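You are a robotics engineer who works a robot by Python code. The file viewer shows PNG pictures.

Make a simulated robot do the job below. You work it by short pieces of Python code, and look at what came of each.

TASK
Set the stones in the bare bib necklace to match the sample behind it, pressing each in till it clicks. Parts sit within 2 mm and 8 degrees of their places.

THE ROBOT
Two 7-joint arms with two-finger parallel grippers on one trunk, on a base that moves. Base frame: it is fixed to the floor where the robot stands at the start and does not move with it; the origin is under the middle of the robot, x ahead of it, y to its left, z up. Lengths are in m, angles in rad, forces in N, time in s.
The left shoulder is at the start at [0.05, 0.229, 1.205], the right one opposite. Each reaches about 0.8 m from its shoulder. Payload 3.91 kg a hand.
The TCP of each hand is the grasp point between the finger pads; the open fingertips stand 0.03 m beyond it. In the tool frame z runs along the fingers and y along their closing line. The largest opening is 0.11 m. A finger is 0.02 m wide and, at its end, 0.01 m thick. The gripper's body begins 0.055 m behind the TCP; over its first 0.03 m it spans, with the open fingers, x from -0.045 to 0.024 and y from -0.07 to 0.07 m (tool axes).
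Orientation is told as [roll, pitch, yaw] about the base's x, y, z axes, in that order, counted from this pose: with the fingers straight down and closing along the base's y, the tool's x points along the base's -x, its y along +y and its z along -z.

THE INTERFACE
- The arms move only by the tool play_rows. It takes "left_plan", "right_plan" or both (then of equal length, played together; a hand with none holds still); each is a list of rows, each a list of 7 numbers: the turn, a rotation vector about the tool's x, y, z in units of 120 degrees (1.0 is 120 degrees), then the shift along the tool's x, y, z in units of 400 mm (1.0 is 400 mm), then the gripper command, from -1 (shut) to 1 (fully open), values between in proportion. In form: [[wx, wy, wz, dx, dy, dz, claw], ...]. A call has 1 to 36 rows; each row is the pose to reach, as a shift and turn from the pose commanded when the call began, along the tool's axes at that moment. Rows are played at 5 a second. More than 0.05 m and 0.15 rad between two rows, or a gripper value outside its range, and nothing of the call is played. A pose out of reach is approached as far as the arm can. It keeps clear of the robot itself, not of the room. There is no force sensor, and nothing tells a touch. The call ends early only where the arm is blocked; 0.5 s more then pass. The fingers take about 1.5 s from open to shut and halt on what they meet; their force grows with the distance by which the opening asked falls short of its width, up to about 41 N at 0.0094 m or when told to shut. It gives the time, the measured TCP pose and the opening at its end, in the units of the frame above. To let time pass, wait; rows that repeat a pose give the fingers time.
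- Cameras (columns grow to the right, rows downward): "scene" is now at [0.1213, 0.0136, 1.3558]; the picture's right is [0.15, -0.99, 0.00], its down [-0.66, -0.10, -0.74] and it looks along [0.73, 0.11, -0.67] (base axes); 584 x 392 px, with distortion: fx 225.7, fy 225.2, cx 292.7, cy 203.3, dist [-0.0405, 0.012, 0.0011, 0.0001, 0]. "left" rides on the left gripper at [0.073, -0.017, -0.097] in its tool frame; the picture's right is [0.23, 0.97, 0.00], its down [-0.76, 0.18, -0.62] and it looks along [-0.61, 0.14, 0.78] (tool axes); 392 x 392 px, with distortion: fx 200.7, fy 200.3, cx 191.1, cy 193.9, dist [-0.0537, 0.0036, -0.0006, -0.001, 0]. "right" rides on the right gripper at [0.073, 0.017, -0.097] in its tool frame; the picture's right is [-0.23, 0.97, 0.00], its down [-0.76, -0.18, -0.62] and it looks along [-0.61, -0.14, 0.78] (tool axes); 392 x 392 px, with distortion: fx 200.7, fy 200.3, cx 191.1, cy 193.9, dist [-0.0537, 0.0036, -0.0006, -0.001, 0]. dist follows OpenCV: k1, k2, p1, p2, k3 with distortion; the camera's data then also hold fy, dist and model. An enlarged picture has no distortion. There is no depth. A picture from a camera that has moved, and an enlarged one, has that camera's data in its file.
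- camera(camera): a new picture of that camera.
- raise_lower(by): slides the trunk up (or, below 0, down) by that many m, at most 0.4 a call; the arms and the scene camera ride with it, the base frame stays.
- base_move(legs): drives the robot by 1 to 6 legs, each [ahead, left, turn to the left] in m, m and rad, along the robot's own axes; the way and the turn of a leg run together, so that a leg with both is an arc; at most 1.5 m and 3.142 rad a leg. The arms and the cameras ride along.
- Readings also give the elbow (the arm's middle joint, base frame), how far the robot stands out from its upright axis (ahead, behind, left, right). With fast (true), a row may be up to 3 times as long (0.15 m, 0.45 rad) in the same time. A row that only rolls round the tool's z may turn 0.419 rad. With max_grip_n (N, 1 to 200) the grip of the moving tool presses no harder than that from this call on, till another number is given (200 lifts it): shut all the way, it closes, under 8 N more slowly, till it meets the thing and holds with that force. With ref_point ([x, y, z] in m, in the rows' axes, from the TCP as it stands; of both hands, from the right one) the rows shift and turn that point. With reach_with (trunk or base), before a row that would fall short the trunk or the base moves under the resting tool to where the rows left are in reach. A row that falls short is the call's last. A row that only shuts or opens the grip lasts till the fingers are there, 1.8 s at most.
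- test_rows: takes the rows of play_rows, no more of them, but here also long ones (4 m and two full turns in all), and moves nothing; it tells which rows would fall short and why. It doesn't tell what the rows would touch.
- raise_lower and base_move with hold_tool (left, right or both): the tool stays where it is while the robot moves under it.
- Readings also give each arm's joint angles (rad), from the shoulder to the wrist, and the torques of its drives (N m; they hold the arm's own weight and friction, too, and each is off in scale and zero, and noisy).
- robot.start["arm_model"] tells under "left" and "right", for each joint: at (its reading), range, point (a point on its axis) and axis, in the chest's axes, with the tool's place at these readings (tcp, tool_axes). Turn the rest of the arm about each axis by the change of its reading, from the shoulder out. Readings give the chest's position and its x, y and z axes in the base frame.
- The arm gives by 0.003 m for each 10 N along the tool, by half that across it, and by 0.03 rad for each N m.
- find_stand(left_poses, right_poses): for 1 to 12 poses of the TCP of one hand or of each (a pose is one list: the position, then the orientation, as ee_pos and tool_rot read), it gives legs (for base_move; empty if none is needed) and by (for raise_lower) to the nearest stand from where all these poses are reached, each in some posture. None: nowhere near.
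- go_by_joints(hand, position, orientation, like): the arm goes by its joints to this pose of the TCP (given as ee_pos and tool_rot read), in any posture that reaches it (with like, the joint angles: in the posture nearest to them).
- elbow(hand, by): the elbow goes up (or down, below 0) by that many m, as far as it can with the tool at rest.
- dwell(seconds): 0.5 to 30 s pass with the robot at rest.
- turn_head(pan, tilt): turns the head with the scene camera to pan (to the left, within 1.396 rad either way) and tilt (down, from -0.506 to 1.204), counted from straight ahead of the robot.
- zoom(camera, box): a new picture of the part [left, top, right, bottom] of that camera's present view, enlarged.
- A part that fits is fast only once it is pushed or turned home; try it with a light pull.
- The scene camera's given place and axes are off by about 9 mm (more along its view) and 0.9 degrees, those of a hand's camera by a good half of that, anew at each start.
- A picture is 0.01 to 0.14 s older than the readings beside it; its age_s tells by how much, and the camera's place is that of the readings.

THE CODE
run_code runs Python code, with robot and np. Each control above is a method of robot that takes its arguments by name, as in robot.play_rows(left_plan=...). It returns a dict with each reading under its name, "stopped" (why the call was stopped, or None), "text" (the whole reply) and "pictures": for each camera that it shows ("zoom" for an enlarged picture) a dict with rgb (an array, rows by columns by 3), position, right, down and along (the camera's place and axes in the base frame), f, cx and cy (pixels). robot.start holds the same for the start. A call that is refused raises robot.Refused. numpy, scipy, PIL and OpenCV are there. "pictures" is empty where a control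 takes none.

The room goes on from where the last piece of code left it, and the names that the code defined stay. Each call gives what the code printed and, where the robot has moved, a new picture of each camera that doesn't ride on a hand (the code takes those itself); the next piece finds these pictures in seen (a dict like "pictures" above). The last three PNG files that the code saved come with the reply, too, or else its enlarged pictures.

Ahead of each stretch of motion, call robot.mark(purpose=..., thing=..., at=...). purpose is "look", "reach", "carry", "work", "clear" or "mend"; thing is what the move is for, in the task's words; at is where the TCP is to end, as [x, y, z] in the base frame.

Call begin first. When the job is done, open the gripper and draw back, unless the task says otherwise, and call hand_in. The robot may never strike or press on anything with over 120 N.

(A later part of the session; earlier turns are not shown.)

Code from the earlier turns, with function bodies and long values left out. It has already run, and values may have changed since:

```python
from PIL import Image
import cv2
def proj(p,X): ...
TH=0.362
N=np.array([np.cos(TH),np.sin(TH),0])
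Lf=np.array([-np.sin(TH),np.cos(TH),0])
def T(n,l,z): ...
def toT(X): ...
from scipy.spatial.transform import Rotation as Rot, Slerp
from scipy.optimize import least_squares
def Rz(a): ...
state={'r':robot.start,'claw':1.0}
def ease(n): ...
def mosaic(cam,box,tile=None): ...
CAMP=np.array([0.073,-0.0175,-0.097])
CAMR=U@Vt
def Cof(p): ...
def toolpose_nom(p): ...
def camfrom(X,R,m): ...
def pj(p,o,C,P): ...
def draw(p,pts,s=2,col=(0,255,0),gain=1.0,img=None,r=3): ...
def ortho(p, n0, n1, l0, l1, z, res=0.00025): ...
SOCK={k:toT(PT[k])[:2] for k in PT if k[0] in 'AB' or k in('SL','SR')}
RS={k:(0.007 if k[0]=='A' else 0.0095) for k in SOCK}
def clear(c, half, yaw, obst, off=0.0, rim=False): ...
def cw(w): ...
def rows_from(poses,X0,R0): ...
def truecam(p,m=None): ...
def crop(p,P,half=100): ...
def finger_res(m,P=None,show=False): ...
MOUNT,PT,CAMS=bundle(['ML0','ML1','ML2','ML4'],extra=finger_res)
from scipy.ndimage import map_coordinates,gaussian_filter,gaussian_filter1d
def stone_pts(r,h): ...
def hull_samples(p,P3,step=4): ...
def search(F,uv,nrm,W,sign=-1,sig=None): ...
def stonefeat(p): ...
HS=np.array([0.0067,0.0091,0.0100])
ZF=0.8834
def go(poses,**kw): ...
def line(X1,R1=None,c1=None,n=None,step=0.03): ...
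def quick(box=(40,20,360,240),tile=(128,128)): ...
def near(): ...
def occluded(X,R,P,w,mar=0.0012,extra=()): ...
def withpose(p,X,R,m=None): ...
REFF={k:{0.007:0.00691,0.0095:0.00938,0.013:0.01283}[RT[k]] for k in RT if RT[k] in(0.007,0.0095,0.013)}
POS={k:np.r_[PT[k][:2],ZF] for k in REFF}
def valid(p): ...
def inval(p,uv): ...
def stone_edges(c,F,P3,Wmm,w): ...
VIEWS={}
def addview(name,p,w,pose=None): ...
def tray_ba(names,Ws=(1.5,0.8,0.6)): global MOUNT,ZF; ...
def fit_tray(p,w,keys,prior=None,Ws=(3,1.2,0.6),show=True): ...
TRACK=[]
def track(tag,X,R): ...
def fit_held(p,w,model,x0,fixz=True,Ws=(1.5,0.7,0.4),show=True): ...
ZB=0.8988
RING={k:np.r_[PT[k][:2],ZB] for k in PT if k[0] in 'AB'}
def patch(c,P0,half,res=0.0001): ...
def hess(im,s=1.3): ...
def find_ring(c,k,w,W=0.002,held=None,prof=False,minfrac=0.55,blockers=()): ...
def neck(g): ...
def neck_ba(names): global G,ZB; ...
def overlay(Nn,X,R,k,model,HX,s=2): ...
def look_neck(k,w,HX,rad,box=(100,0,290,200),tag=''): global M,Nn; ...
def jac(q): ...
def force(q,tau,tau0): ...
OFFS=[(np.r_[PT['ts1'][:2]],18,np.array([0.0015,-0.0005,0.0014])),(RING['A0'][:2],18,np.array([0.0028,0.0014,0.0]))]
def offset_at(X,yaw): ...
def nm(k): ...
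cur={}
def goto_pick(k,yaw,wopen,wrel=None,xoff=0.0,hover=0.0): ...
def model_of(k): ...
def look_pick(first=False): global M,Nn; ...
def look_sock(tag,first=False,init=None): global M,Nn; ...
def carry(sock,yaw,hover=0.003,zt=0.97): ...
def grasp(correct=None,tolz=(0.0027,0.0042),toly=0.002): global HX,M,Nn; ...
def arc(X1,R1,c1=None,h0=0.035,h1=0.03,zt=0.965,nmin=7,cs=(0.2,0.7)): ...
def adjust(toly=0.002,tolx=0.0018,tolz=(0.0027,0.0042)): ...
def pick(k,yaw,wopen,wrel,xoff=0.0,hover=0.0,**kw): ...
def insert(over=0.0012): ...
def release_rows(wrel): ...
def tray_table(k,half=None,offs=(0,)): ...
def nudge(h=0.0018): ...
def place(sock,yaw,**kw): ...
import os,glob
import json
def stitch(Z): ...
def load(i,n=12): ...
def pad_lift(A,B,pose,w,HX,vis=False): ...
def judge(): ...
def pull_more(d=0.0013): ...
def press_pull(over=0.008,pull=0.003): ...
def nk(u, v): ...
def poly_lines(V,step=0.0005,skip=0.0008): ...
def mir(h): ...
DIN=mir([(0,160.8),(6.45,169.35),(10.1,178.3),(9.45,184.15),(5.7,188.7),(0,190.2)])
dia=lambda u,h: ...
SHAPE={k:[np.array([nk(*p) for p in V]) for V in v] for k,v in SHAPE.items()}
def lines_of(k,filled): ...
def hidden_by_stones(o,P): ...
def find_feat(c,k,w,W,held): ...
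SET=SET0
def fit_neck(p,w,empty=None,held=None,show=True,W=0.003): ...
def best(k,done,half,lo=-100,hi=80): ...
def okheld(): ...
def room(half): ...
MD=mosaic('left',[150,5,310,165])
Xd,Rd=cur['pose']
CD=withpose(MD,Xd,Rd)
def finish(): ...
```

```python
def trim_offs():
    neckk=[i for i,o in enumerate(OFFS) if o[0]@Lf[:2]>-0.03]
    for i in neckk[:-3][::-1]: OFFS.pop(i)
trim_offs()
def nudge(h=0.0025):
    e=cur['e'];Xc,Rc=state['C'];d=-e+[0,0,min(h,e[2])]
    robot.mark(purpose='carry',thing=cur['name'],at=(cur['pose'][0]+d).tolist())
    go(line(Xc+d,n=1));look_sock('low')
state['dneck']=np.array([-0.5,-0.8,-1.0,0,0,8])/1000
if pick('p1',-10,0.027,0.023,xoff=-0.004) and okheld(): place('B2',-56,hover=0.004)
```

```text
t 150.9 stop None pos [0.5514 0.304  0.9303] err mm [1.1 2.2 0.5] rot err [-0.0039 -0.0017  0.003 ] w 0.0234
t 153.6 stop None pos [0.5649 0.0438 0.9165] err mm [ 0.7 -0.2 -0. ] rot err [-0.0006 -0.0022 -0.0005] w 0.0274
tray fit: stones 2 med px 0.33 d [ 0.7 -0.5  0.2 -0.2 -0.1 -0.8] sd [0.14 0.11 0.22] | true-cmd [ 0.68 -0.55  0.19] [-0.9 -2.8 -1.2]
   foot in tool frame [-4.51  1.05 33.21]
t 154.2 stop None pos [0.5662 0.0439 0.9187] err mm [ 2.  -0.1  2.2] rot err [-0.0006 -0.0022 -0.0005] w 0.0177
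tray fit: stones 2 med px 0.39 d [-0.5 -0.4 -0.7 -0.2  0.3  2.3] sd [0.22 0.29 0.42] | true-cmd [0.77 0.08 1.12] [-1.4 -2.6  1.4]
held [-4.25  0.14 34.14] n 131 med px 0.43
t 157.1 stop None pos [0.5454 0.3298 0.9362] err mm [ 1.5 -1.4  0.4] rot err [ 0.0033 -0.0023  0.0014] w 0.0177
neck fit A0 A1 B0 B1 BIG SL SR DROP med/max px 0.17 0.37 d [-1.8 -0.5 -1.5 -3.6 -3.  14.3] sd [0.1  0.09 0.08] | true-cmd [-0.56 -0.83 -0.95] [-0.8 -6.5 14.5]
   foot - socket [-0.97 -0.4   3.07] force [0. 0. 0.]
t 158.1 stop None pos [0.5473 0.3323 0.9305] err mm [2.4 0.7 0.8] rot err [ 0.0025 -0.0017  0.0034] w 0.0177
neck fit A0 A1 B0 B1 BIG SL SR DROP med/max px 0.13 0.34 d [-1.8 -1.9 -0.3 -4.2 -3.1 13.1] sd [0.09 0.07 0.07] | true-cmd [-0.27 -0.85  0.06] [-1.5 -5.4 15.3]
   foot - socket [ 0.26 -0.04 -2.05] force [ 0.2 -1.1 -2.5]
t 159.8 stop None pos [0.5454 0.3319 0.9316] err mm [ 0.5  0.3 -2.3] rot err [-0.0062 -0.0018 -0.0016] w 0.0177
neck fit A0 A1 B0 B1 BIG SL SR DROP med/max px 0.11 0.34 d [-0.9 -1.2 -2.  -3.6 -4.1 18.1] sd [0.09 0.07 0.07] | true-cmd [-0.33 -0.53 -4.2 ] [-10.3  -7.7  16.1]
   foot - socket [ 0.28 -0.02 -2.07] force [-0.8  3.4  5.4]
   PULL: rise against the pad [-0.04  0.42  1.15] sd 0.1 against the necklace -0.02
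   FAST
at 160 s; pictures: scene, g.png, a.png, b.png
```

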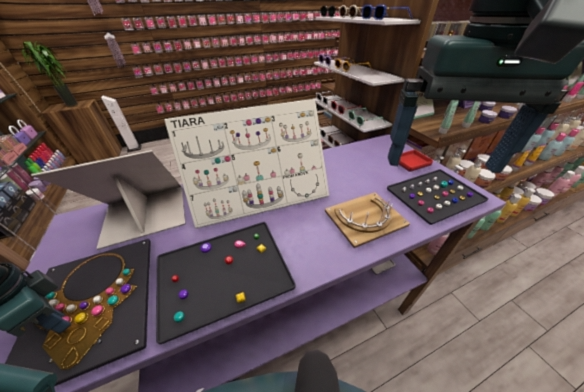

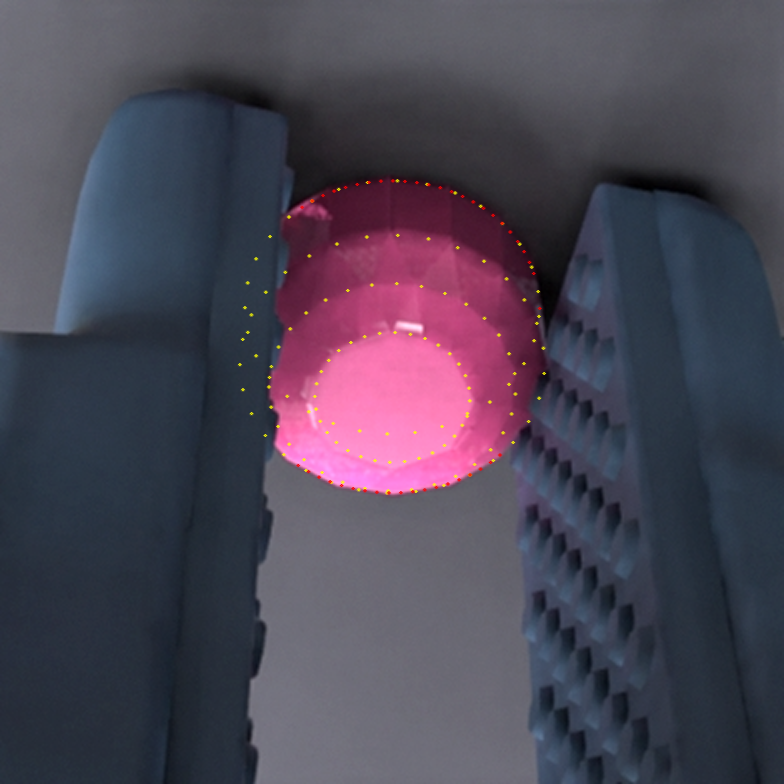

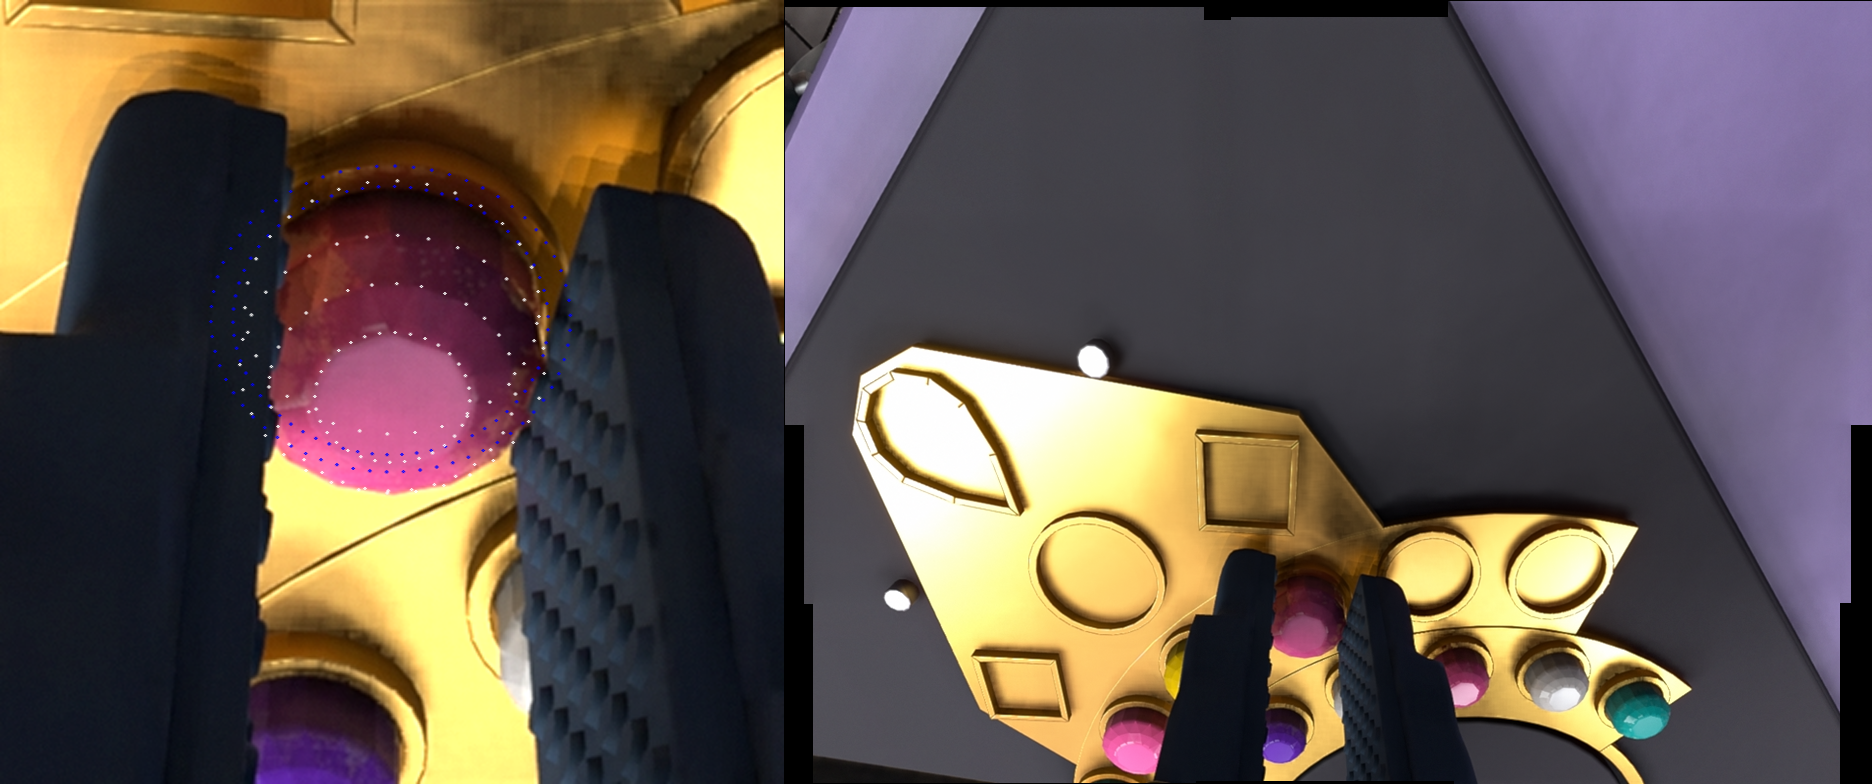

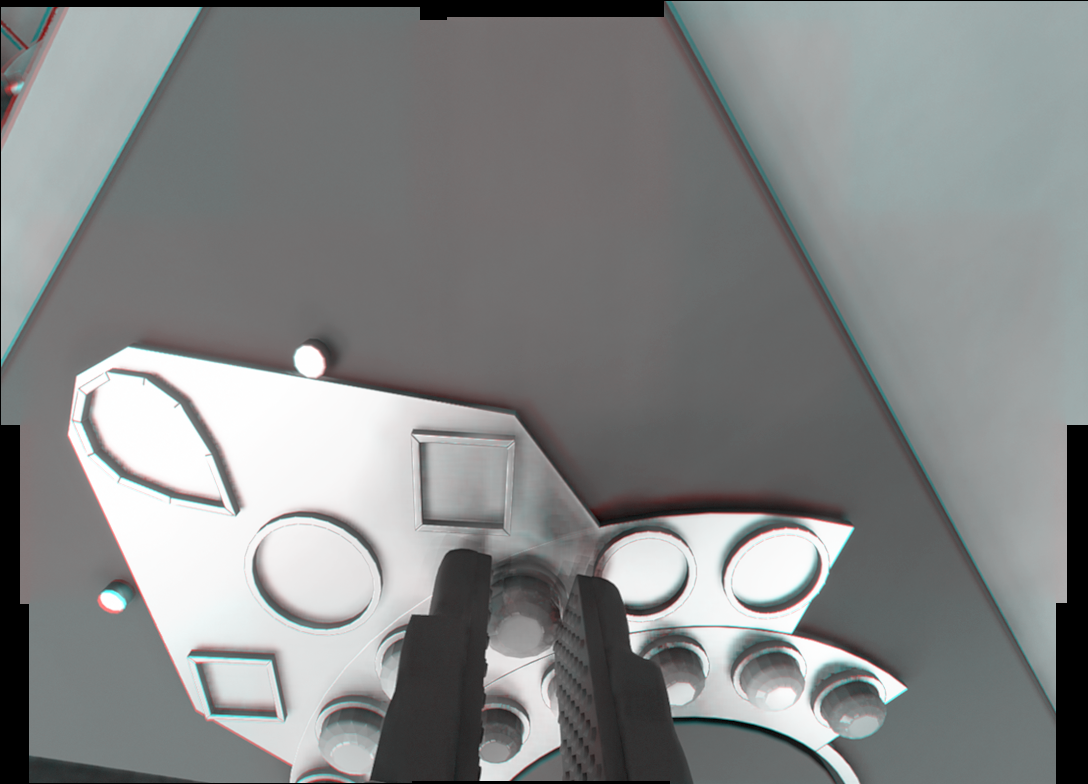

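```python
groups=[]
for f in sorted(glob.glob('pics/*_zoom.json'),key=lambda s:int(os.path.basename(s).split('_')[0])):
    d=json.load(open(f));key=tuple(d['position'])
    if not groups or groups[-1][0]!=key: groups.append((key,[]))
    groups[-1][1].append((f,d))
def group_of(t):
    o=t['m'][0]+t['m'][1]@CAMP;i0=t.get('gi')
    return int(np.argmin([np.linalg.norm(np.array(k)-o)+np.linalg.norm(np.array(g[0][1]['along'])-t['m'][1]@CAMR[:,2])*0.1 for k,g in groups]))
WALL=np.array([-0.0522,-0.3419,0.7390,0.5180,0.0,0.8875])  # left, right, far, near, turn, height of the rim's round top centre
def rim_pts(o,Wp):
    a=Wp[4];c0=T(0.63,-0.197,0);n_=Rz(a)@N;l_=Rz(a)@Lf;out=[]
    for i,(m,t,dist,half) in enumerate(((l_,n_,Wp[0]+0.197,0.10),(-l_,n_,-(Wp[1]+0.197),0.10),(n_,l_,Wp[2]-0.63,0.135),(-n_,l_,-(Wp[3]-0.63),0.135))):
        sc=(o-c0)@m-(dist-0.002);zc=o[2]-Wp[5];L=np.hypot(sc,zc);ang=np.arctan2(zc,sc)-np.arccos(0.002/L)
        s=np.arange(-half,half,0.003)
        out.append((c0+m*(dist-0.002+0.002*np.cos(ang))+np.array([0,0,Wp[5]+0.002*np.sin(ang)])+s[:,None]*t,m,sc<0.0))
    return out
def rim_edges(c,w,Wmm):
    if 'lg' not in c: c['lg']=gaussian_filter(np.log(c['rgb'].astype(np.float32).mean(2)+10),0.7)*60
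    E=[]
    for i,(P,m,inside) in enumerate(rim_pts(c['position'],WALL)):
        if not inside: continue
        ok=((P-c['position'])@c['along']>0.05);ix=np.flatnonzero(ok)
        if len(ix)<5: continue
        P=P[ix];uv=proj(c,P);t=proj(c,P+np.cross(m,[0,0,1])*0.001)-uv;t/=np.linalg.norm(t,axis=1)[:,None];nr=np.c_[t[:,1],-t[:,0]]
        nr*=np.sign(((proj(c,P+m*0.001)-uv)*nr).sum(1))[:,None]
        ok=inval(c,uv)&inval(c,uv+nr*8)&inval(c,uv-nr*8)&~occluded(c['X'],c['R'],P,w,mar=0.003)
        if ok.sum()<5: continue
        off,g=search(c['lg'],uv[ok],nr[ok],max(3,Wmm*c['f']/160),sign=1);g_ok=g>6
        if g_ok.sum()>=5: E.append((i,ix[ok][g_ok],(uv[ok]+nr[ok]*off[:,None])[g_ok],nr[ok][g_ok]))
    return E
def rim_res(p,o,C,E,Wp):
    RP=rim_pts(o,Wp);return [((pj(p,o,C,RP[i][0][ix])-tg)*nr).sum(1) for i,ix,tg,nr in E]
cal=[]
for t in TRACK:
    if t['tag'] in('g1','pickw2','pickps1','pickw1','pickts2','pickps2','pickw3','pickv2','pickp2','pickt2','pickw4') and t['tag'] not in [c['tag'] for c in cal]:
        gi=group_of(t);c=withpose(load(gi,8),t['X'],t['R']);c['tag']=t['tag'];c['gi']=gi;cal.append(c)
print([(c['tag'],c['gi']) for c in cal])
for Wmm in (2.5,1,0.7):
    Es=[rim_edges(c,0.027,Wmm) for c in cal]
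    s=least_squares(lambda Wp:np.concatenate([e for c,E in zip(cal,Es) for e in rim_res(c,c['position'],Cof(c),E,Wp)]+[(Wp-WALL)/0.005]),WALL,x_scale=1e-3,loss='soft_l1');WALL=s.x
print(WALL)
for c,E in zip(cal,Es): print(c['tag'],[(E_[0],len(e),round(float(np.median(e)),2),round(float(e.std()),2)) for E_,e in zip(E,rim_res(c,c['position'],Cof(c),E,WALL))])
```

```text
[('g1', 11), ('pickw2', 20), ('pickps1', 25), ('pickw1', 30), ('pickts2', 39), ('pickw3', 44), ('pickps2', 50), ('pickw4', 56), ('pickv2', 66), ('pickt2', 72), ('pickp2', 76)]
[-0.0512 -0.3426  0.7394  0.5187 -0.0034  0.8875]
g1 [(0, 38, 0.3, 0.07), (3, 13, -1.79, 0.04)]
pickw2 [(0, 38, 0.26, 0.06), (2, 35, -0.29, 0.09)]
pickps1 [(0, 13, -0.39, 0.08), (3, 55, 0.59, 0.09)]
pickw1 [(0, 44, 0.16, 0.21), (2, 15, -0.02, 0.29)]
pickts2 [(1, 41, -0.34, 0.05)]
pickw3 [(1, 5, 1.42, 0.04)]
pickps2 [(1, 15, 0.79, 0.05), (2, 19, 0.1, 0.12), (3, 39, -0.13, 0.31)]
pickw4 [(1, 33, 0.24, 0.31), (2, 37, 0.06, 0.14)]
pickv2 [(2, 61, 0.18, 0.16)]
pickt2 [(0, 50, -0.54, 0.11)]
pickp2 [(0, 7, 0.3, 0.07), (2, 33, -0.09, 0.1)]
at 160 s; pictures: none, as the robot has not moved
```

```python
for c in cal:
    fix={'pickts2':38,'pickps2':49,'pickw4':55}.get(c['tag'])
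    if fix: 
        n_=withpose(load(fix,8),c['X'],c['R']);n_['tag']=c['tag'];cal[[x['tag'] for x in cal].index(c['tag'])]=n_
for Wmm in (1,0.7):
    Es=[rim_edges(c,0.027,Wmm) for c in cal]
    s=least_squares(lambda Wp:np.concatenate([e for c,E in zip(cal,Es) for e in rim_res(c,c['position'],Cof(c),E,Wp)]+[(Wp-WALL)/0.005]),WALL,x_scale=1e-3,loss='soft_l1');WALL=s.x
print(WALL,np.median(np.abs(s.fun)))
def inset(V,d):
    V=np.array(V);a=np.roll(V,1,0);b=np.roll(V,-1,0);e1=(V-a)/np.linalg.norm(V-a,axis=1)[:,None];e2=(b-V)/np.linalg.norm(b-V,axis=1)[:,None]
    sg=np.sign((V[:,0]*b[:,1]-V[:,1]*b[:,0]).sum());n1=sg*np.c_[-e1[:,1],e1[:,0]];n2=sg*np.c_[-e2[:,1],e2[:,0]]
    return V+(n1+n2)/(1+(n1*n2).sum(1))[:,None]*d
# local frames: x points from the round end to the tip (away from me when set), y to the left
DPOLY=inset(np.c_[0.178-DIN[:,1],-DIN[:,0]],0.00043);print(DPOLY*1000)
SQ=np.array([[1,1],[-1,1],[-1,-1],[1,-1.]])*0.0085
def prism(V,c=(0,0),sc=(0.8,0.5)):
    c=np.array(c);Vd=np.concatenate([a+(b-a)*np.arange(0,1,0.25)[:,None] for a,b in zip(V,np.roll(V,-1,0))])
    return np.concatenate([np.c_[c+(Vd-c)*s,np.full(len(Vd),z)] for s,z in((1,0),(1,HS[0]),(sc[0],HS[1]),(sc[1],HS[2]))])
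LOCAL={'q1':prism(SQ),'q2':prism(SQ),'drop':prism(DPOLY,(0.001,0))}
YAW={'q1':TH+np.radians(0),'q2':TH+np.radians(22),'drop':TH+np.radians(-120)}
POS.update(q1=np.r_[PT['q1'][:2],ZF],q2=np.r_[PT['q2'][:2],ZF],drop=T(0.688,-0.2515,ZF))
views=[(withpose(VIEWS[n]['p'],*VIEWS[n]['pose']),0.11) for n in('ML1','ML2')]+[(c,0.027) for c in cal if c['tag'] in('pickts2','pickw3','pickps2','pickw4','pickv2','pickps1','pickp2')]
for c,w in views: c['F']=stonefeat(c)
ims=[]
for k in LOCAL:
    x=np.r_[POS[k][:2],YAW[k],1,1]
    place3=lambda x,P:(P*[x[3],x[4],1])@Rz(x[2]).T+np.r_[x[:2],ZF]
    for W in (3,1.5,0.7,0.5):
        E=[]
        for c,w in views:
            e=stone_edges(c,c['F'],place3(x,LOCAL[k]),W,w)
            if e: E.append((c,((e[0]-np.r_[x[:2],ZF])@Rz(x[2]))/[x[3],x[4],1],e[1],e[2]))
        s=least_squares(lambda x:np.concatenate([((proj(c,place3(x,S))-tg)*nr).sum(1) for c,S,tg,nr in E]+[(x[3:]-1)/0.02]),x,x_scale=[1e-3,1e-3,.05,.05,.05],loss='soft_l1');x=s.x
    POS[k]=np.r_[x[:2],ZF];YAW[k]=x[2];print(k,toT(POS[k]),np.degrees(x[2]-TH).round(1),x[3:],'views',len(E),'med',np.median(np.abs(s.fun)).round(2))
    row=[]
    for c,*_ in sorted(E,key=lambda e:-len(e[1]))[:3]:
        h=int(c['f']*0.022/((POS[k]-c['position'])@c['along']));cc=crop(c,POS[k]+[0,0,0.004],h);im=draw(cc,place3(x,LOCAL[k]),s=4,r=1,gain=1.1);row.append(cv2.resize(im,(400,400)))
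    ims.append(np.hstack(row))
Image.fromarray(np.vstack(ims)).save('a.png')
o=ortho(CD,0.535,0.575,0.064,0.104,ZB,0.00005)
for V in SHAPE['DROP']:
    for p_ in toT(V): cv2.circle(o,(int((0.104-p_[1])/0.00005),int((0.575-p_[0])/0.00005)),3,(0,0,255),1)
Image.fromarray(o).save('b.png')
```

```text
[-0.0514 -0.3418  0.7392  0.5189 -0.0024  0.8877] 0.34283077900213027
[[ 16.486    0.    ]
 [  8.4358  -6.073 ]
 [ -0.3612  -9.6606]
 [ -5.9753  -9.0368]
 [-10.3195  -5.4564]
 [-11.7554   0.    ]
 [-10.3195   5.4564]
 [ -5.9753   9.0368]
 [ -0.3612   9.6606]
 [  8.4358   6.073 ]]
q1 [ 0.5456 -0.2207  0.8835] -1.9 [0.9898 0.9826] views 6 med 0.24
q2 [ 0.652  -0.3022  0.8835] 21.3 [0.9902 0.8973] views 6 med 0.43
drop [ 0.6888 -0.2535  0.8835] -118.7 [1.025  1.0126] views 6 med 0.31
at 160 s; pictures: a.png, b.png
```

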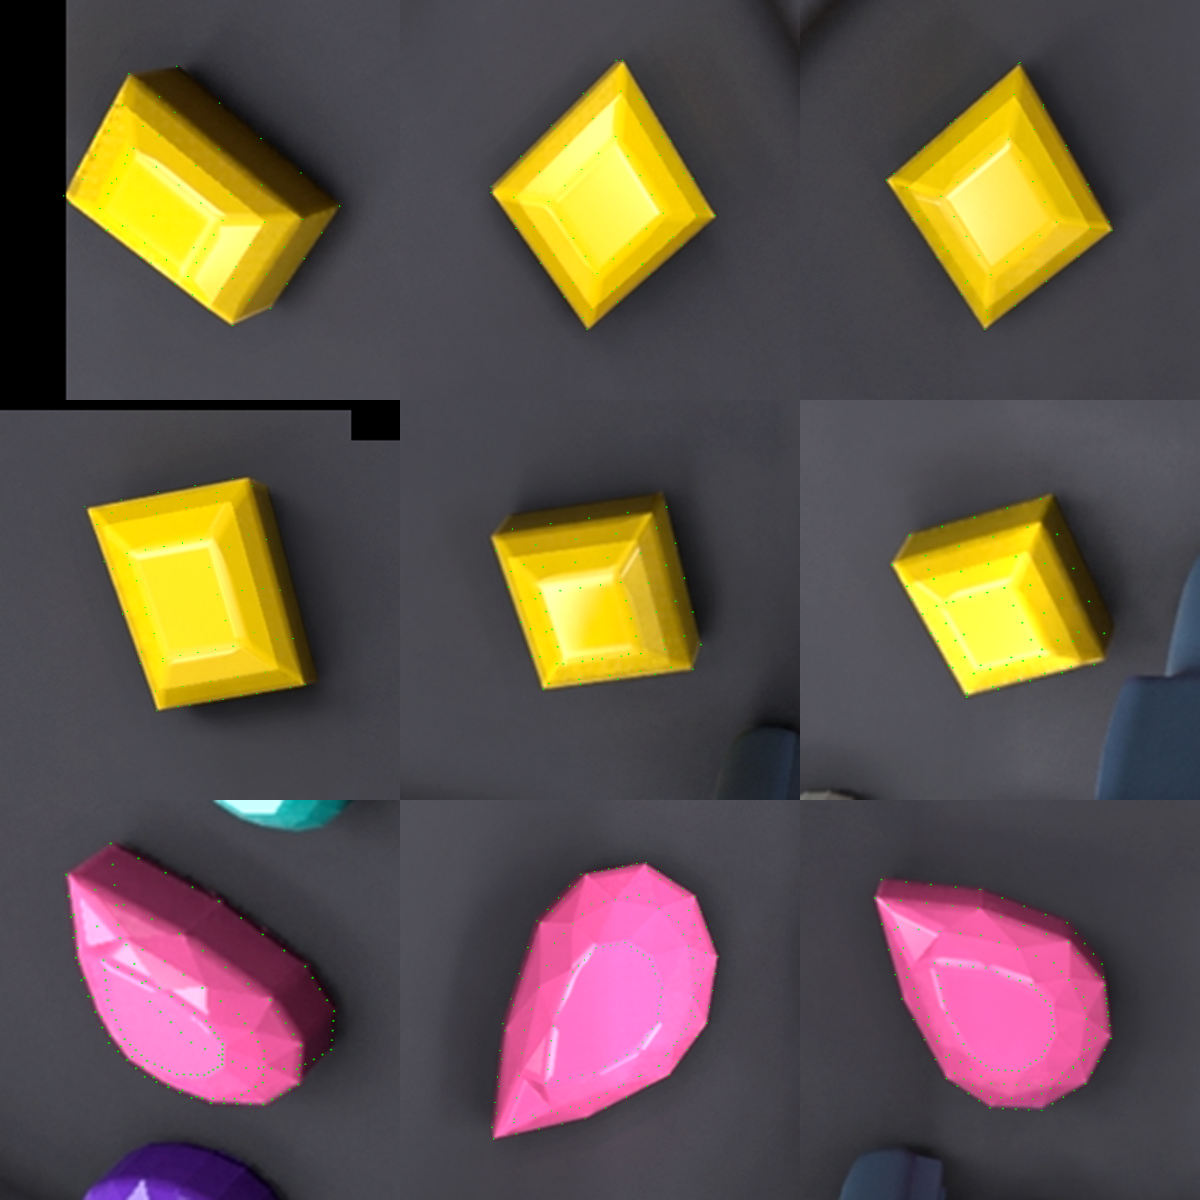

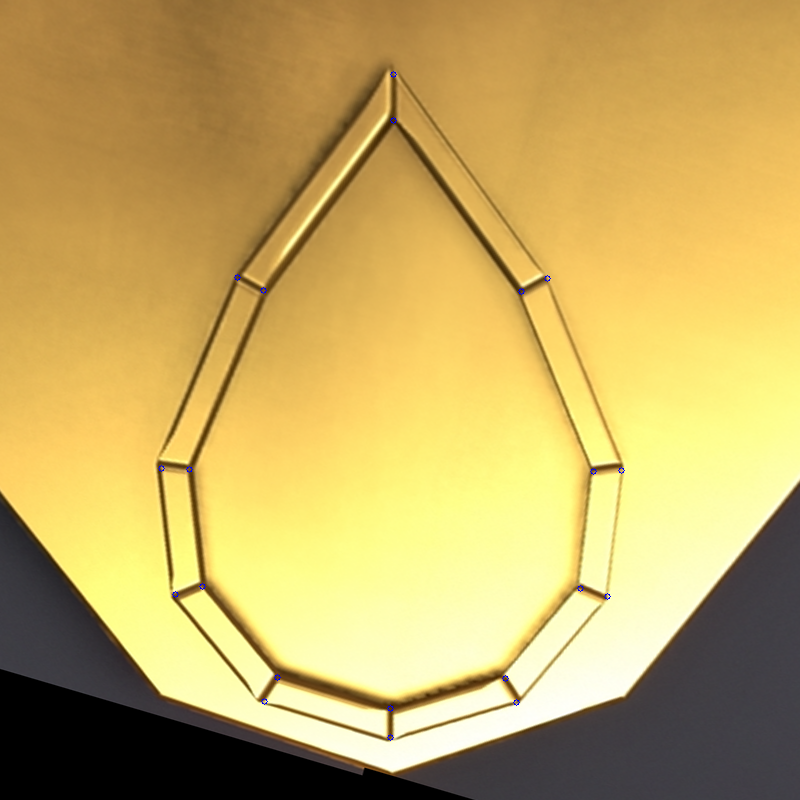

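```python
LOCAL={'q1':prism(SQ*0.988),'q2':prism(SQ*0.988),'drop':prism(DPOLY*[1.025,1.0126],(0.001,0))}
def model_of(k): return stone_pts(REFF[k],HS) if k in REFF else LOCAL[k]@Rz(YAW[k]).T
POS['q2']=np.r_[PT['q2'][:2],ZF];ims=[]
for k in ('q1','q2'):
    x=np.r_[POS[k][:2],YAW[k]];place3=lambda x,P:P@Rz(x[2]).T+np.r_[x[:2],ZF]
    for W in (1.0,0.7,0.5,0.4):
        E=[]
        for c,w in views:
            e=stone_edges(c,c['F'],place3(x,LOCAL[k]),W,w)
            if e: E.append((c,((e[0]-np.r_[x[:2],ZF])@Rz(x[2])),e[1],e[2]))
        s=least_squares(lambda x:np.concatenate([((proj(c,place3(x,S))-tg)*nr).sum(1) for c,S,tg,nr in E]),x,x_scale=[1e-3,1e-3,.05],loss='soft_l1');x=s.x
    POS[k]=np.r_[x[:2],ZF];YAW[k]=x[2];print(k,toT(POS[k]),np.degrees(x[2]-TH).round(1),'med',np.median(np.abs(s.fun)).round(2),'90%',np.percentile(np.abs(s.fun),90).round(2))
def fit_tray(p,w,keys,Ws=(3,1.2,0.6),show=True):
    keys=list(keys)+[k for k in LOCAL if k in POS and k not in keys and (k!=cur.get('k') or w>cur['wopen']-0.002)]
    nom=toolpose_nom(p);F=stonefeat(p);d=np.array([0,0,-0.0008,0,0,0.])
    pose=lambda d:(nom[0]+d[:3],Rot.from_rotvec(d[3:]).as_matrix()@nom[1]);lg=None
    for W in Ws:
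        c=withpose(p,*pose(d))
        if lg is not None: c['lg']=lg
        E=[e for e in (stone_edges(c,F,model_of(k)+POS[k],W,w) for k in keys) if e];ER=rim_edges(c,w,W);lg=c['lg']
        if E: S,tg,nr=[np.concatenate([e[i] for e in E]) for i in range(3)];wt=np.concatenate([np.full(len(e[0]),min(1,np.sqrt(20/len(e[0])))) for e in E])
        def f(d):
            o,C=camfrom(*pose(d),MOUNT);r_=[(d[:3]-[0,0,-0.0008])/0.0007,d[3:]/0.0018]
            if E: r_.append(((pj(p,o,C,S)-tg)*nr).sum(1)*wt/0.8)
            return np.concatenate(r_+[e*np.sqrt(3/len(e))/0.5 for e in rim_res(p,o,C,ER,WALL)])
        s=least_squares(f,d,x_scale=1e-3,loss='soft_l1',f_scale=1.5);d=s.x
    X,R=pose(d);J=s.jac;sd=np.sqrt(np.diag(np.linalg.inv(J.T@J)))
    if show: print('tray fit: stones',len(E),'walls',[(e[0],round(float(np.median(r_)),1)) for e,r_ in zip(ER,rim_res(p,*camfrom(X,R,MOUNT),ER,WALL))],'med',np.median(np.abs(s.fun[6:])).round(2),'d',(d*1000).round(1),'sd',(sd[:3]*1000).round(2),'| true-cmd',((X-state['C'][0])*1000).round(2),(Rot.from_matrix(R@state['C'][1].T).as_rotvec()*1000).round(1))
    return X,R
trim_offs();state['dneck']=np.array([-1,-1,-1.0,0,0,14])/1000
if pick('t1',-60,0.027,0.023,xoff=-0.0043) and okheld(): place('B1',-70,hover=0.004)
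```

```text
q1 [ 0.5456 -0.2207  0.8835] -1.9 med 0.24 90% 0.75
q2 [ 0.6518 -0.3016  0.8835] 21.4 med 0.38 90% 0.84
t 160.7 stop None pos [0.5466 0.3326 0.9297] err mm [ 1.7  1.  -1. ] rot err [ 0.0011 -0.002   0.0024] w 0.0236
t 163.0 stop None pos [0.5518 0.1126 0.9163] err mm [ 1.8  1.6 -0.4] rot err [-0.0024 -0.0045  0.0032] w 0.0266
tray fit: stones 2 walls [] med 0.28 d [-0.7 -0.1 -0.9 -0.5  1.6  2.1] sd [0.16 0.13 0.28] | true-cmd [ 0.94  2.07 -1.27] [-3.4 -3.   5.7]
   foot in tool frame [-5.35 -1.39 31.93]
t 163.7 stop None pos [0.5511 0.1103 0.9178] err mm [ 1.2  1.  -0.3] rot err [-0.0024 -0.0045  0.0032] w 0.0266
tray fit: stones 2 walls [] med 0.28 d [ 0.3  0.8 -0.4 -0.4  1.6  1.9] sd [0.16 0.13 0.28] | true-cmd [ 1.45  1.95 -1.06] [-4.1 -3.6  4.5]
   foot in tool frame [-3.8  -0.22 33.6 ]
t 164.2 stop None pos [0.551  0.1104 0.9178] err mm [ 1.1  1.1 -0.3] rot err [-0.0024 -0.0045  0.0032] w 0.0176
tray fit: stones 1 walls [] med 0.17 d [-0.1  0.8 -0.4  0.2 -0.2  0.4] sd [0.53 0.19 0.45] | true-cmd [ 0.95  2.09 -1.08] [-3.5 -5.4  2.9]
held [-3.82  0.15 33.59] n 135 med px 0.5
t 166.9 stop None pos [0.5485 0.3618 0.9374] err mm [1.  0.6 1.4] rot err [ 0.002  -0.0023 -0.0013] w 0.0176
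neck fit A0 B0 BIG SL DROP med/max px 0.2 0.65 d [-2.1 -2.1 -1.6  1.1  2.8 18.7] sd [0.17 0.13 0.16] | true-cmd [-1.46 -0.8   0.03] [ 2.8 -2.5 17.9]
   foot - socket [-1.08  0.04  4.73] force [0. 0. 0.]
t 167.8 stop None pos [0.5502 0.3621 0.9305] err mm [1.6 1.  2.1] rot err [ 0.0007 -0.0008 -0.0013] w 0.0176
neck fit A0 B0 BIG SL DROP med/max px 0.16 0.4 d [-2.4 -2.1 -1.3  1.7  1.2 21. ] sd [0.14 0.11 0.17] | true-cmd [-1.36 -0.8   1.18] [ 2.1 -1.4 20.4]
   foot - socket [ 0.07 -0.02 -1.75] force [ 3.2  1.5 -4.6]
t 169.4 stop None pos [0.5488 0.3614 0.9328] err mm [0.2 0.3 0.2] rot err [ 0.0022  0.0005 -0.0013] w 0.0176
neck fit A0 B0 BIG SL DROP med/max px 0.22 0.85 d [-1.6 -0.7 -2.8 -4.4  2.1 21.9] sd [0.15 0.11 0.16] | true-cmd [-1.32 -0.56 -2.92] [-2.6  0.6 21.1]
   foot - socket [ 0.05  0.06 -1.64] force [ 3.2 -0.8  3.1]
   PULL: rise against the pad [ 0.13 -0.12  1.64] sd 0.14 against the necklace 0.11
   FAST
at 169 s; pictures: scene, g.png, a.png, b.png
```

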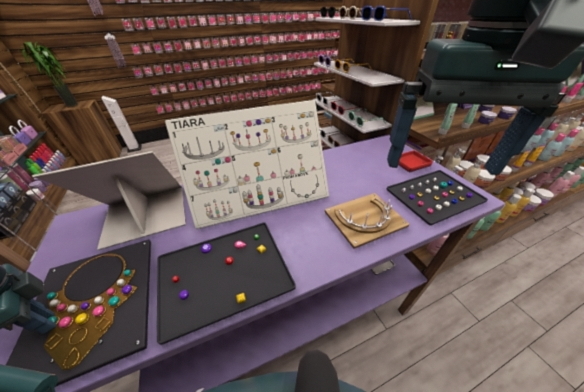

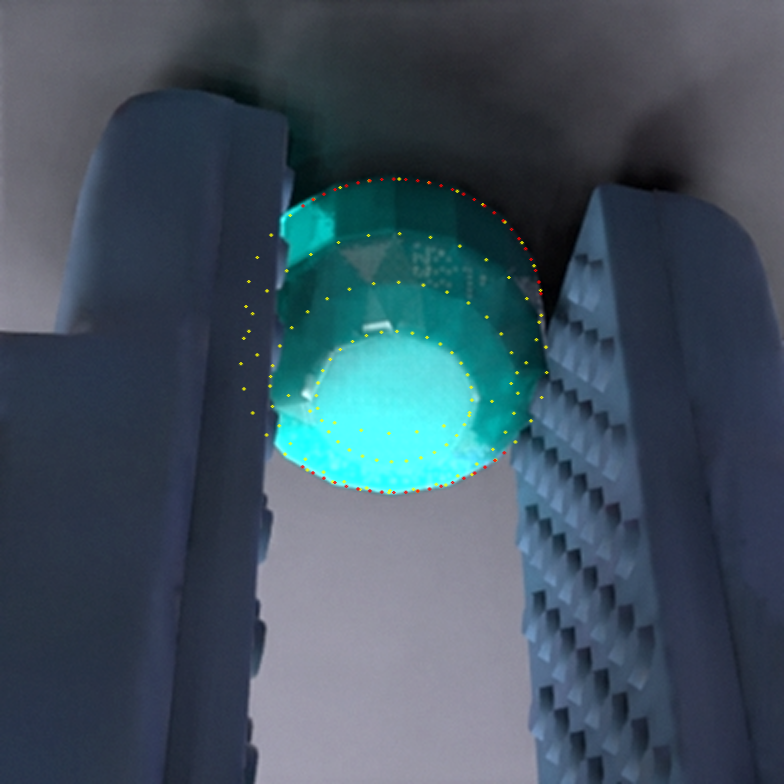

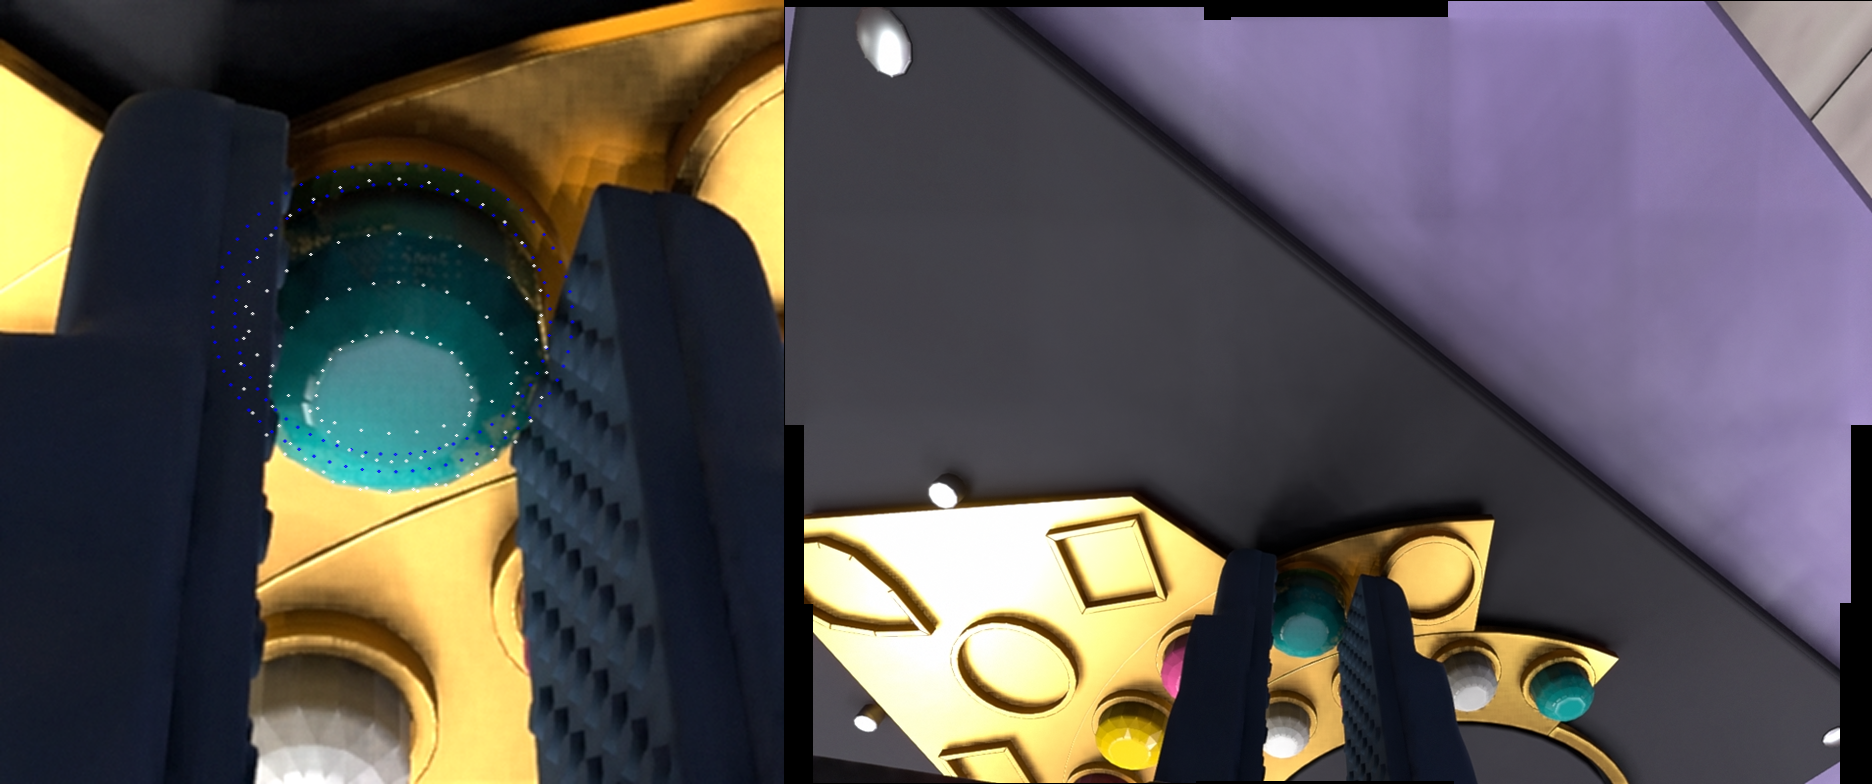

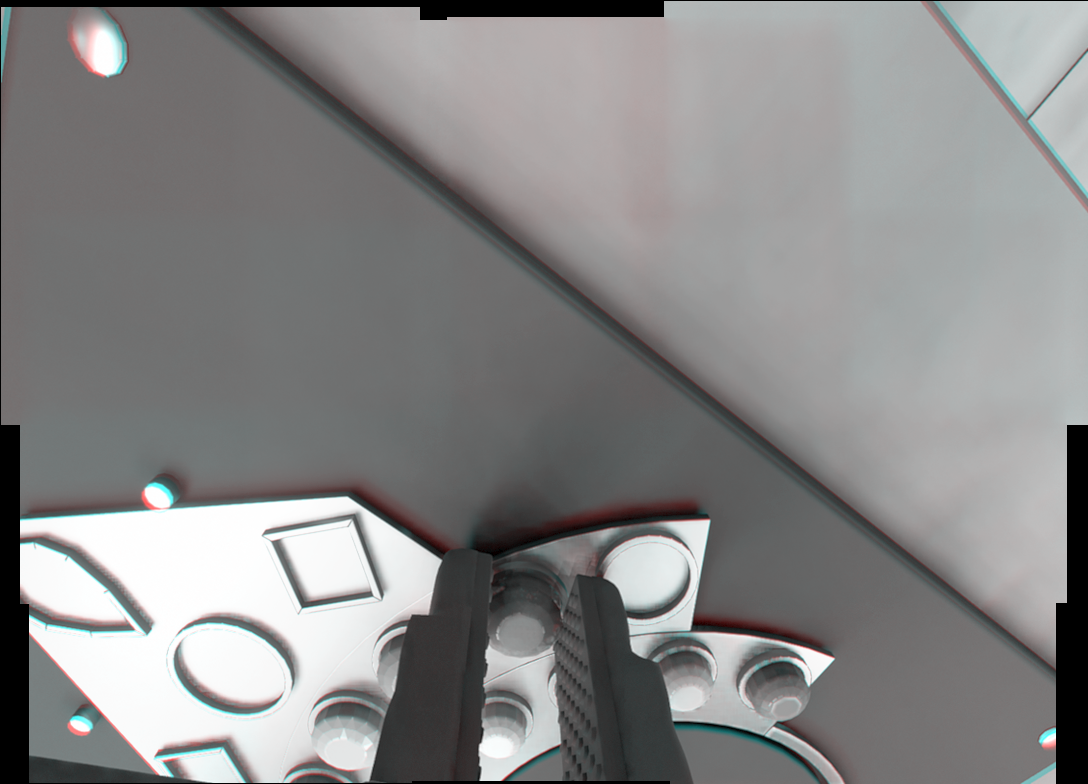

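```python
ob=[(SOCK[j],RS[j]) for j in SET]
for off in (-0.002,0,0.002):
    print(off,[(y_,round(1000*float(clear(SOCK['B0'],0.009,np.radians(y_),ob,off)),1),round(1000*float(clear(SOCK['B0'],0.0113,np.radians(y_),ob,off)),1)) for y_ in range(-4,30,4)])
RS.update(SL=0.012,SR=0.012)
print('BIG',best('BIG',list(SET)+['B0'],0.015,-60,60))
def sq_clear(k,yaw,done,off=0): return round(1000*float(clear(SOCK[k],0.0105,np.radians(yaw),[(SOCK[j],RS[j]) for j in done],off)),1)
for k in('SL','SR'): print(k,[(y_,sq_clear(k,y_,list(SET)+['B0','BIG'])) for y_ in(-45,45)])
```

```text
-0.002 [(-4, 0.8, 0.0), (0, 1.9, 1.4), (4, 3.0, 2.9), (8, 3.0, 3.0), (12, 1.7, 1.7), (16, 0.6, 0.3), (20, -0.3, -1.1), (24, -0.8, -2.2), (28, -0.8, -2.8)]
0 [(-4, -0.9, -1.9), (0, -0.0, -0.6), (4, 1.1, 0.9), (8, 2.3, 2.3), (12, 3.6, 3.6), (16, 2.5, 2.3), (20, 1.5, 0.8), (24, 0.7, -0.4), (28, 0.2, -1.4)]
0.002 [(-4, -2.5, -3.8), (0, -1.9, -2.6), (4, -0.9, -1.1), (8, 0.3, 0.3), (12, 1.6, 1.6), (16, 2.8, 2.8), (20, 3.3, 2.8), (24, 2.4, 1.5), (28, 1.6, 0.3)]
BIG [(0, 0, 17.8), (3.0, 0, 20.0), (4.5, -4, 20.0), (-3.0, 0, 14.8), (-4.5, 0, 13.3)]
SL [(-45, 5.4), (45, -0.2)]
SR [(-45, -0.3), (45, 5.5)]
at 169 s; pictures: none, as the robot has not moved
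```

```python
trim_offs();state['dneck']=np.array([-1.8,-1.2,-1.0,0,0,20])/1000
if pick('v1',-5,0.027,0.023,xoff=0.0,tolx=0.0013) and okheld():
    ys=np.arange(0,26,1);cl=[clear(SOCK['B0'],0.0113,np.radians(y_),ob,-cur['HX'][0]) for y_ in ys];yb=float(ys[np.argmax(cl)]);print('yaw',yb,max(cl))
    carry('B0',yb-1,hover=0.006);print('room',room(0.0113))
```

```text
t 170.6 stop None pos [0.5493 0.3613 0.9304] err mm [0.7 0.2 1. ] rot err [ 0.002  -0.0023 -0.0013] w 0.0237
t 173.7 stop None pos [0.604  0.115  0.9181] err mm [2.7 1.3 1.3] rot err [-0.0019 -0.0005 -0.0007] w 0.0273
tray fit: stones 4 walls [(0, -0.1), (3, -0.1)] med 0.15 d [-0.3 -0.5 -0.9 -0.   0.4  0.1] sd [0.05 0.07 0.06] | true-cmd [1.5  0.94 0.54] [-0.9  0.1 -0.6]
   foot in tool frame [ 0.46 -0.55 33.86]
t 174.5 stop None pos [0.6041 0.1151 0.9181] err mm [2.8 1.4 1.3] rot err [-0.0019 -0.0005 -0.0007] w 0.017
tray fit: stones 3 walls [(0, -0.2), (3, -0.0)] med 0.12 d [-0.3 -0.6 -0.9  0.   0.4  0. ] sd [0.05 0.08 0.07] | true-cmd [1.56 1.01 0.54] [-0.9  0.1 -0.6]
held [ 0.58 -0.17 33.86] n 139 med px 0.31
yaw 10.0 0.003533848534080033
t 177.4 stop None pos [0.5612 0.3849 0.9388] err mm [ 0.9 -1.4  1.1] rot err [-0.0043 -0.0025  0.0009] w 0.017
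neck fit A2 A3 A4 A5 B1 B2 B3 B4 BIG SL med/max px 0.32 1.9 d [-1.7 -0.9 -1.4  3.1 -0.2 20.2] sd [0.15 0.15 0.35] | true-cmd [-1.88 -1.05 -0.77] [-0.7 -2.2 21.3]
   foot - socket [-1.59 -0.48  5.38] force [0. 0. 0.]
room 0.003605133733451265
at 177 s; pictures: scene, g.png, a.png
```

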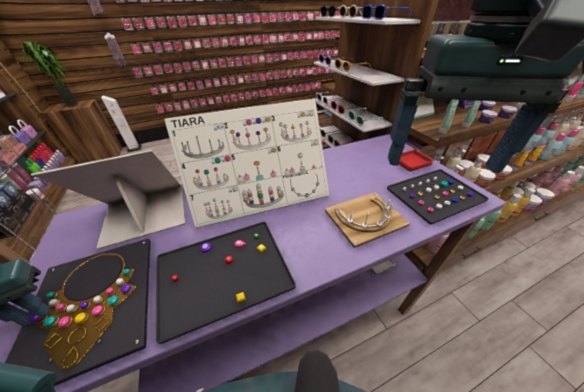

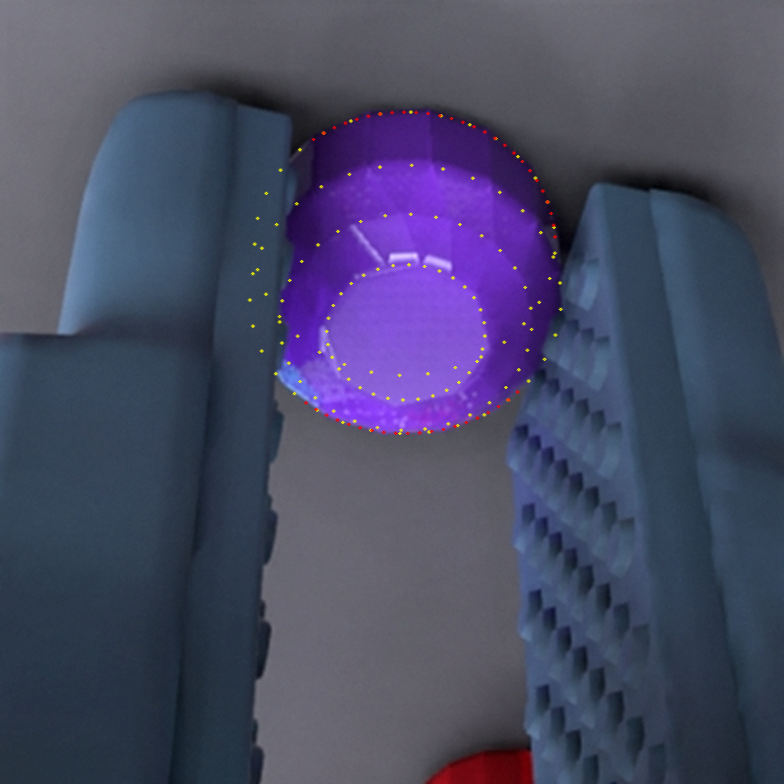

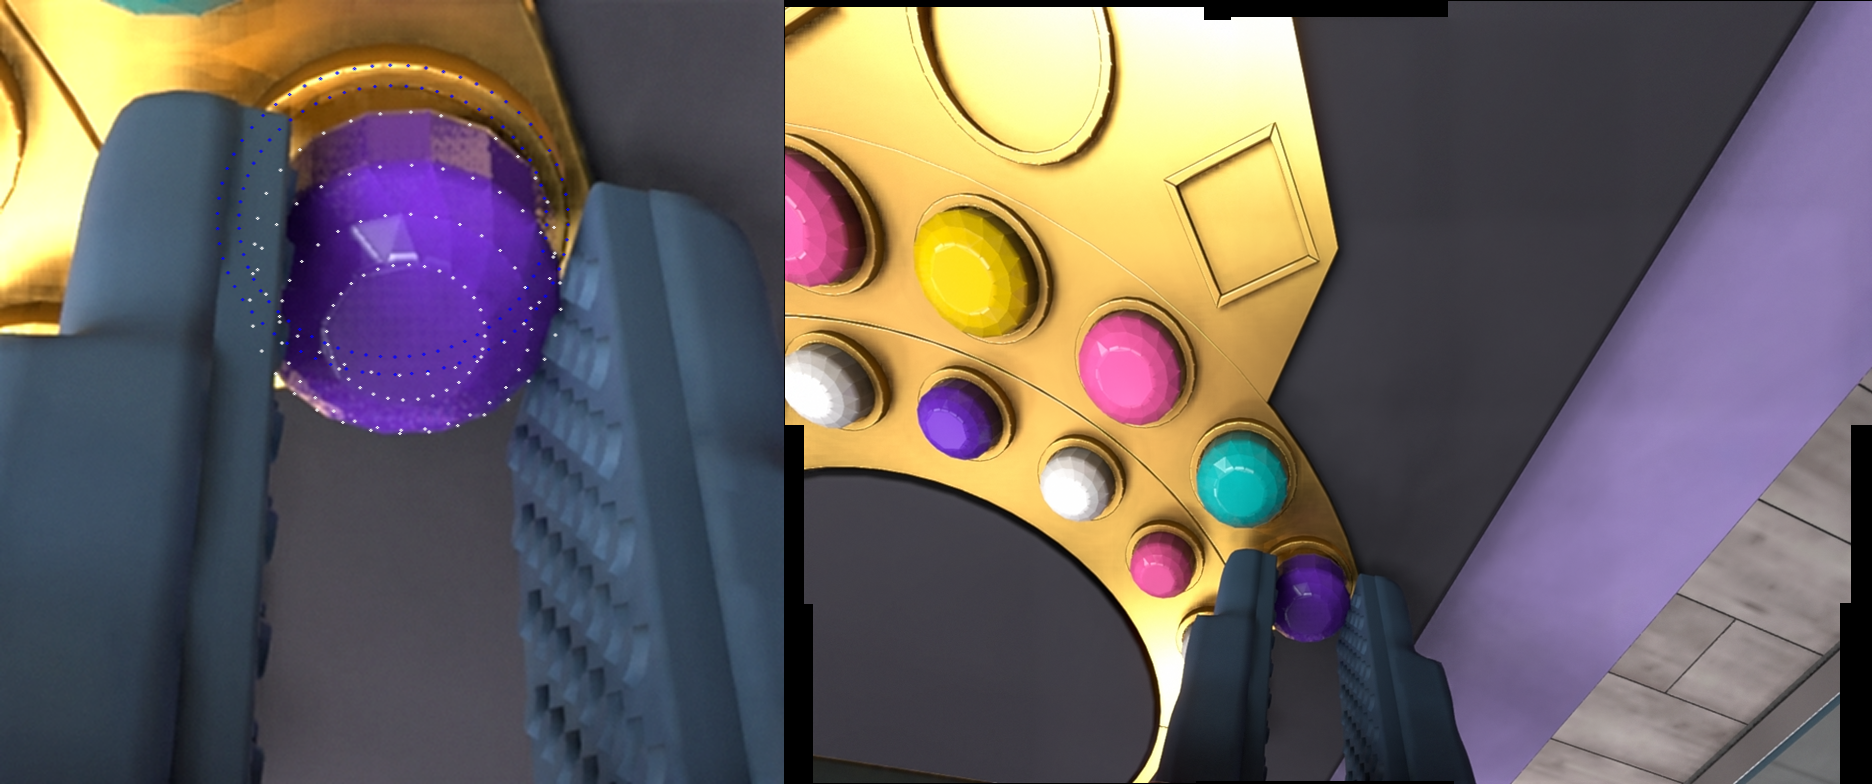

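```python
nudge()
if np.linalg.norm(cur['e'][:2])<0.0013: finish()
```

```text
t 178.0 stop None pos [0.5634 0.3863 0.9357] err mm [ 1.5 -0.4  0.9] rot err [-0.0036  0.0002  0.0009] w 0.017
neck fit A2 A3 A4 A5 B1 B2 B3 B4 BIG SL med/max px 0.21 1.46 d [-1.6 -1.7 -1.6  0.5 -1.2 20.2] sd [0.14 0.12 0.28] | true-cmd [-0.92 -1.62 -1.08] [-3.  -0.6 21.2]
   foot - socket [ 0.9  -0.64  2.19] force [ 1.1 -1.   0.8]
t 178.9 stop None pos [0.5621 0.3874 0.9315] err mm [1.1 0.  2. ] rot err [-0.0026 -0.0015  0.0019] w 0.017
neck fit A3 A4 A5 B1 B2 B3 BIG SL med/max px 0.13 1.43 d [-2.  -1.7 -1.6  1.1  0.4 21.5] sd [0.13 0.13 0.32] | true-cmd [-0.78 -1.67  0.1 ] [-0.7 -0.9 22.3]
   foot - socket [ 0.15  0.02 -2.01] force [ 2.6 -1.5 -7.6]
t 180.4 stop None pos [0.5625 0.3866 0.9334] err mm [ 1.5 -0.8 -0.3] rot err [-0.0053 -0.0007  0.0019] w 0.017
neck fit A2 A3 A4 A5 B1 B3 BIG SL med/max px 0.15 0.96 d [-1.7 -1.6 -3.3 -5.6  2.7 17.6] sd [0.14 0.13 0.32] | true-cmd [-0.54 -1.72 -3.63] [-9.2  1.8 19. ]
   foot - socket [ 0.3  -0.31 -1.52] force [1.9 1.3 1.8]
   PULL: rise against the pad [-0.31  0.06  1.76] sd 0.17 against the necklace 0.48
   FAST
at 180 s; pictures: scene, a.png, b.png
```

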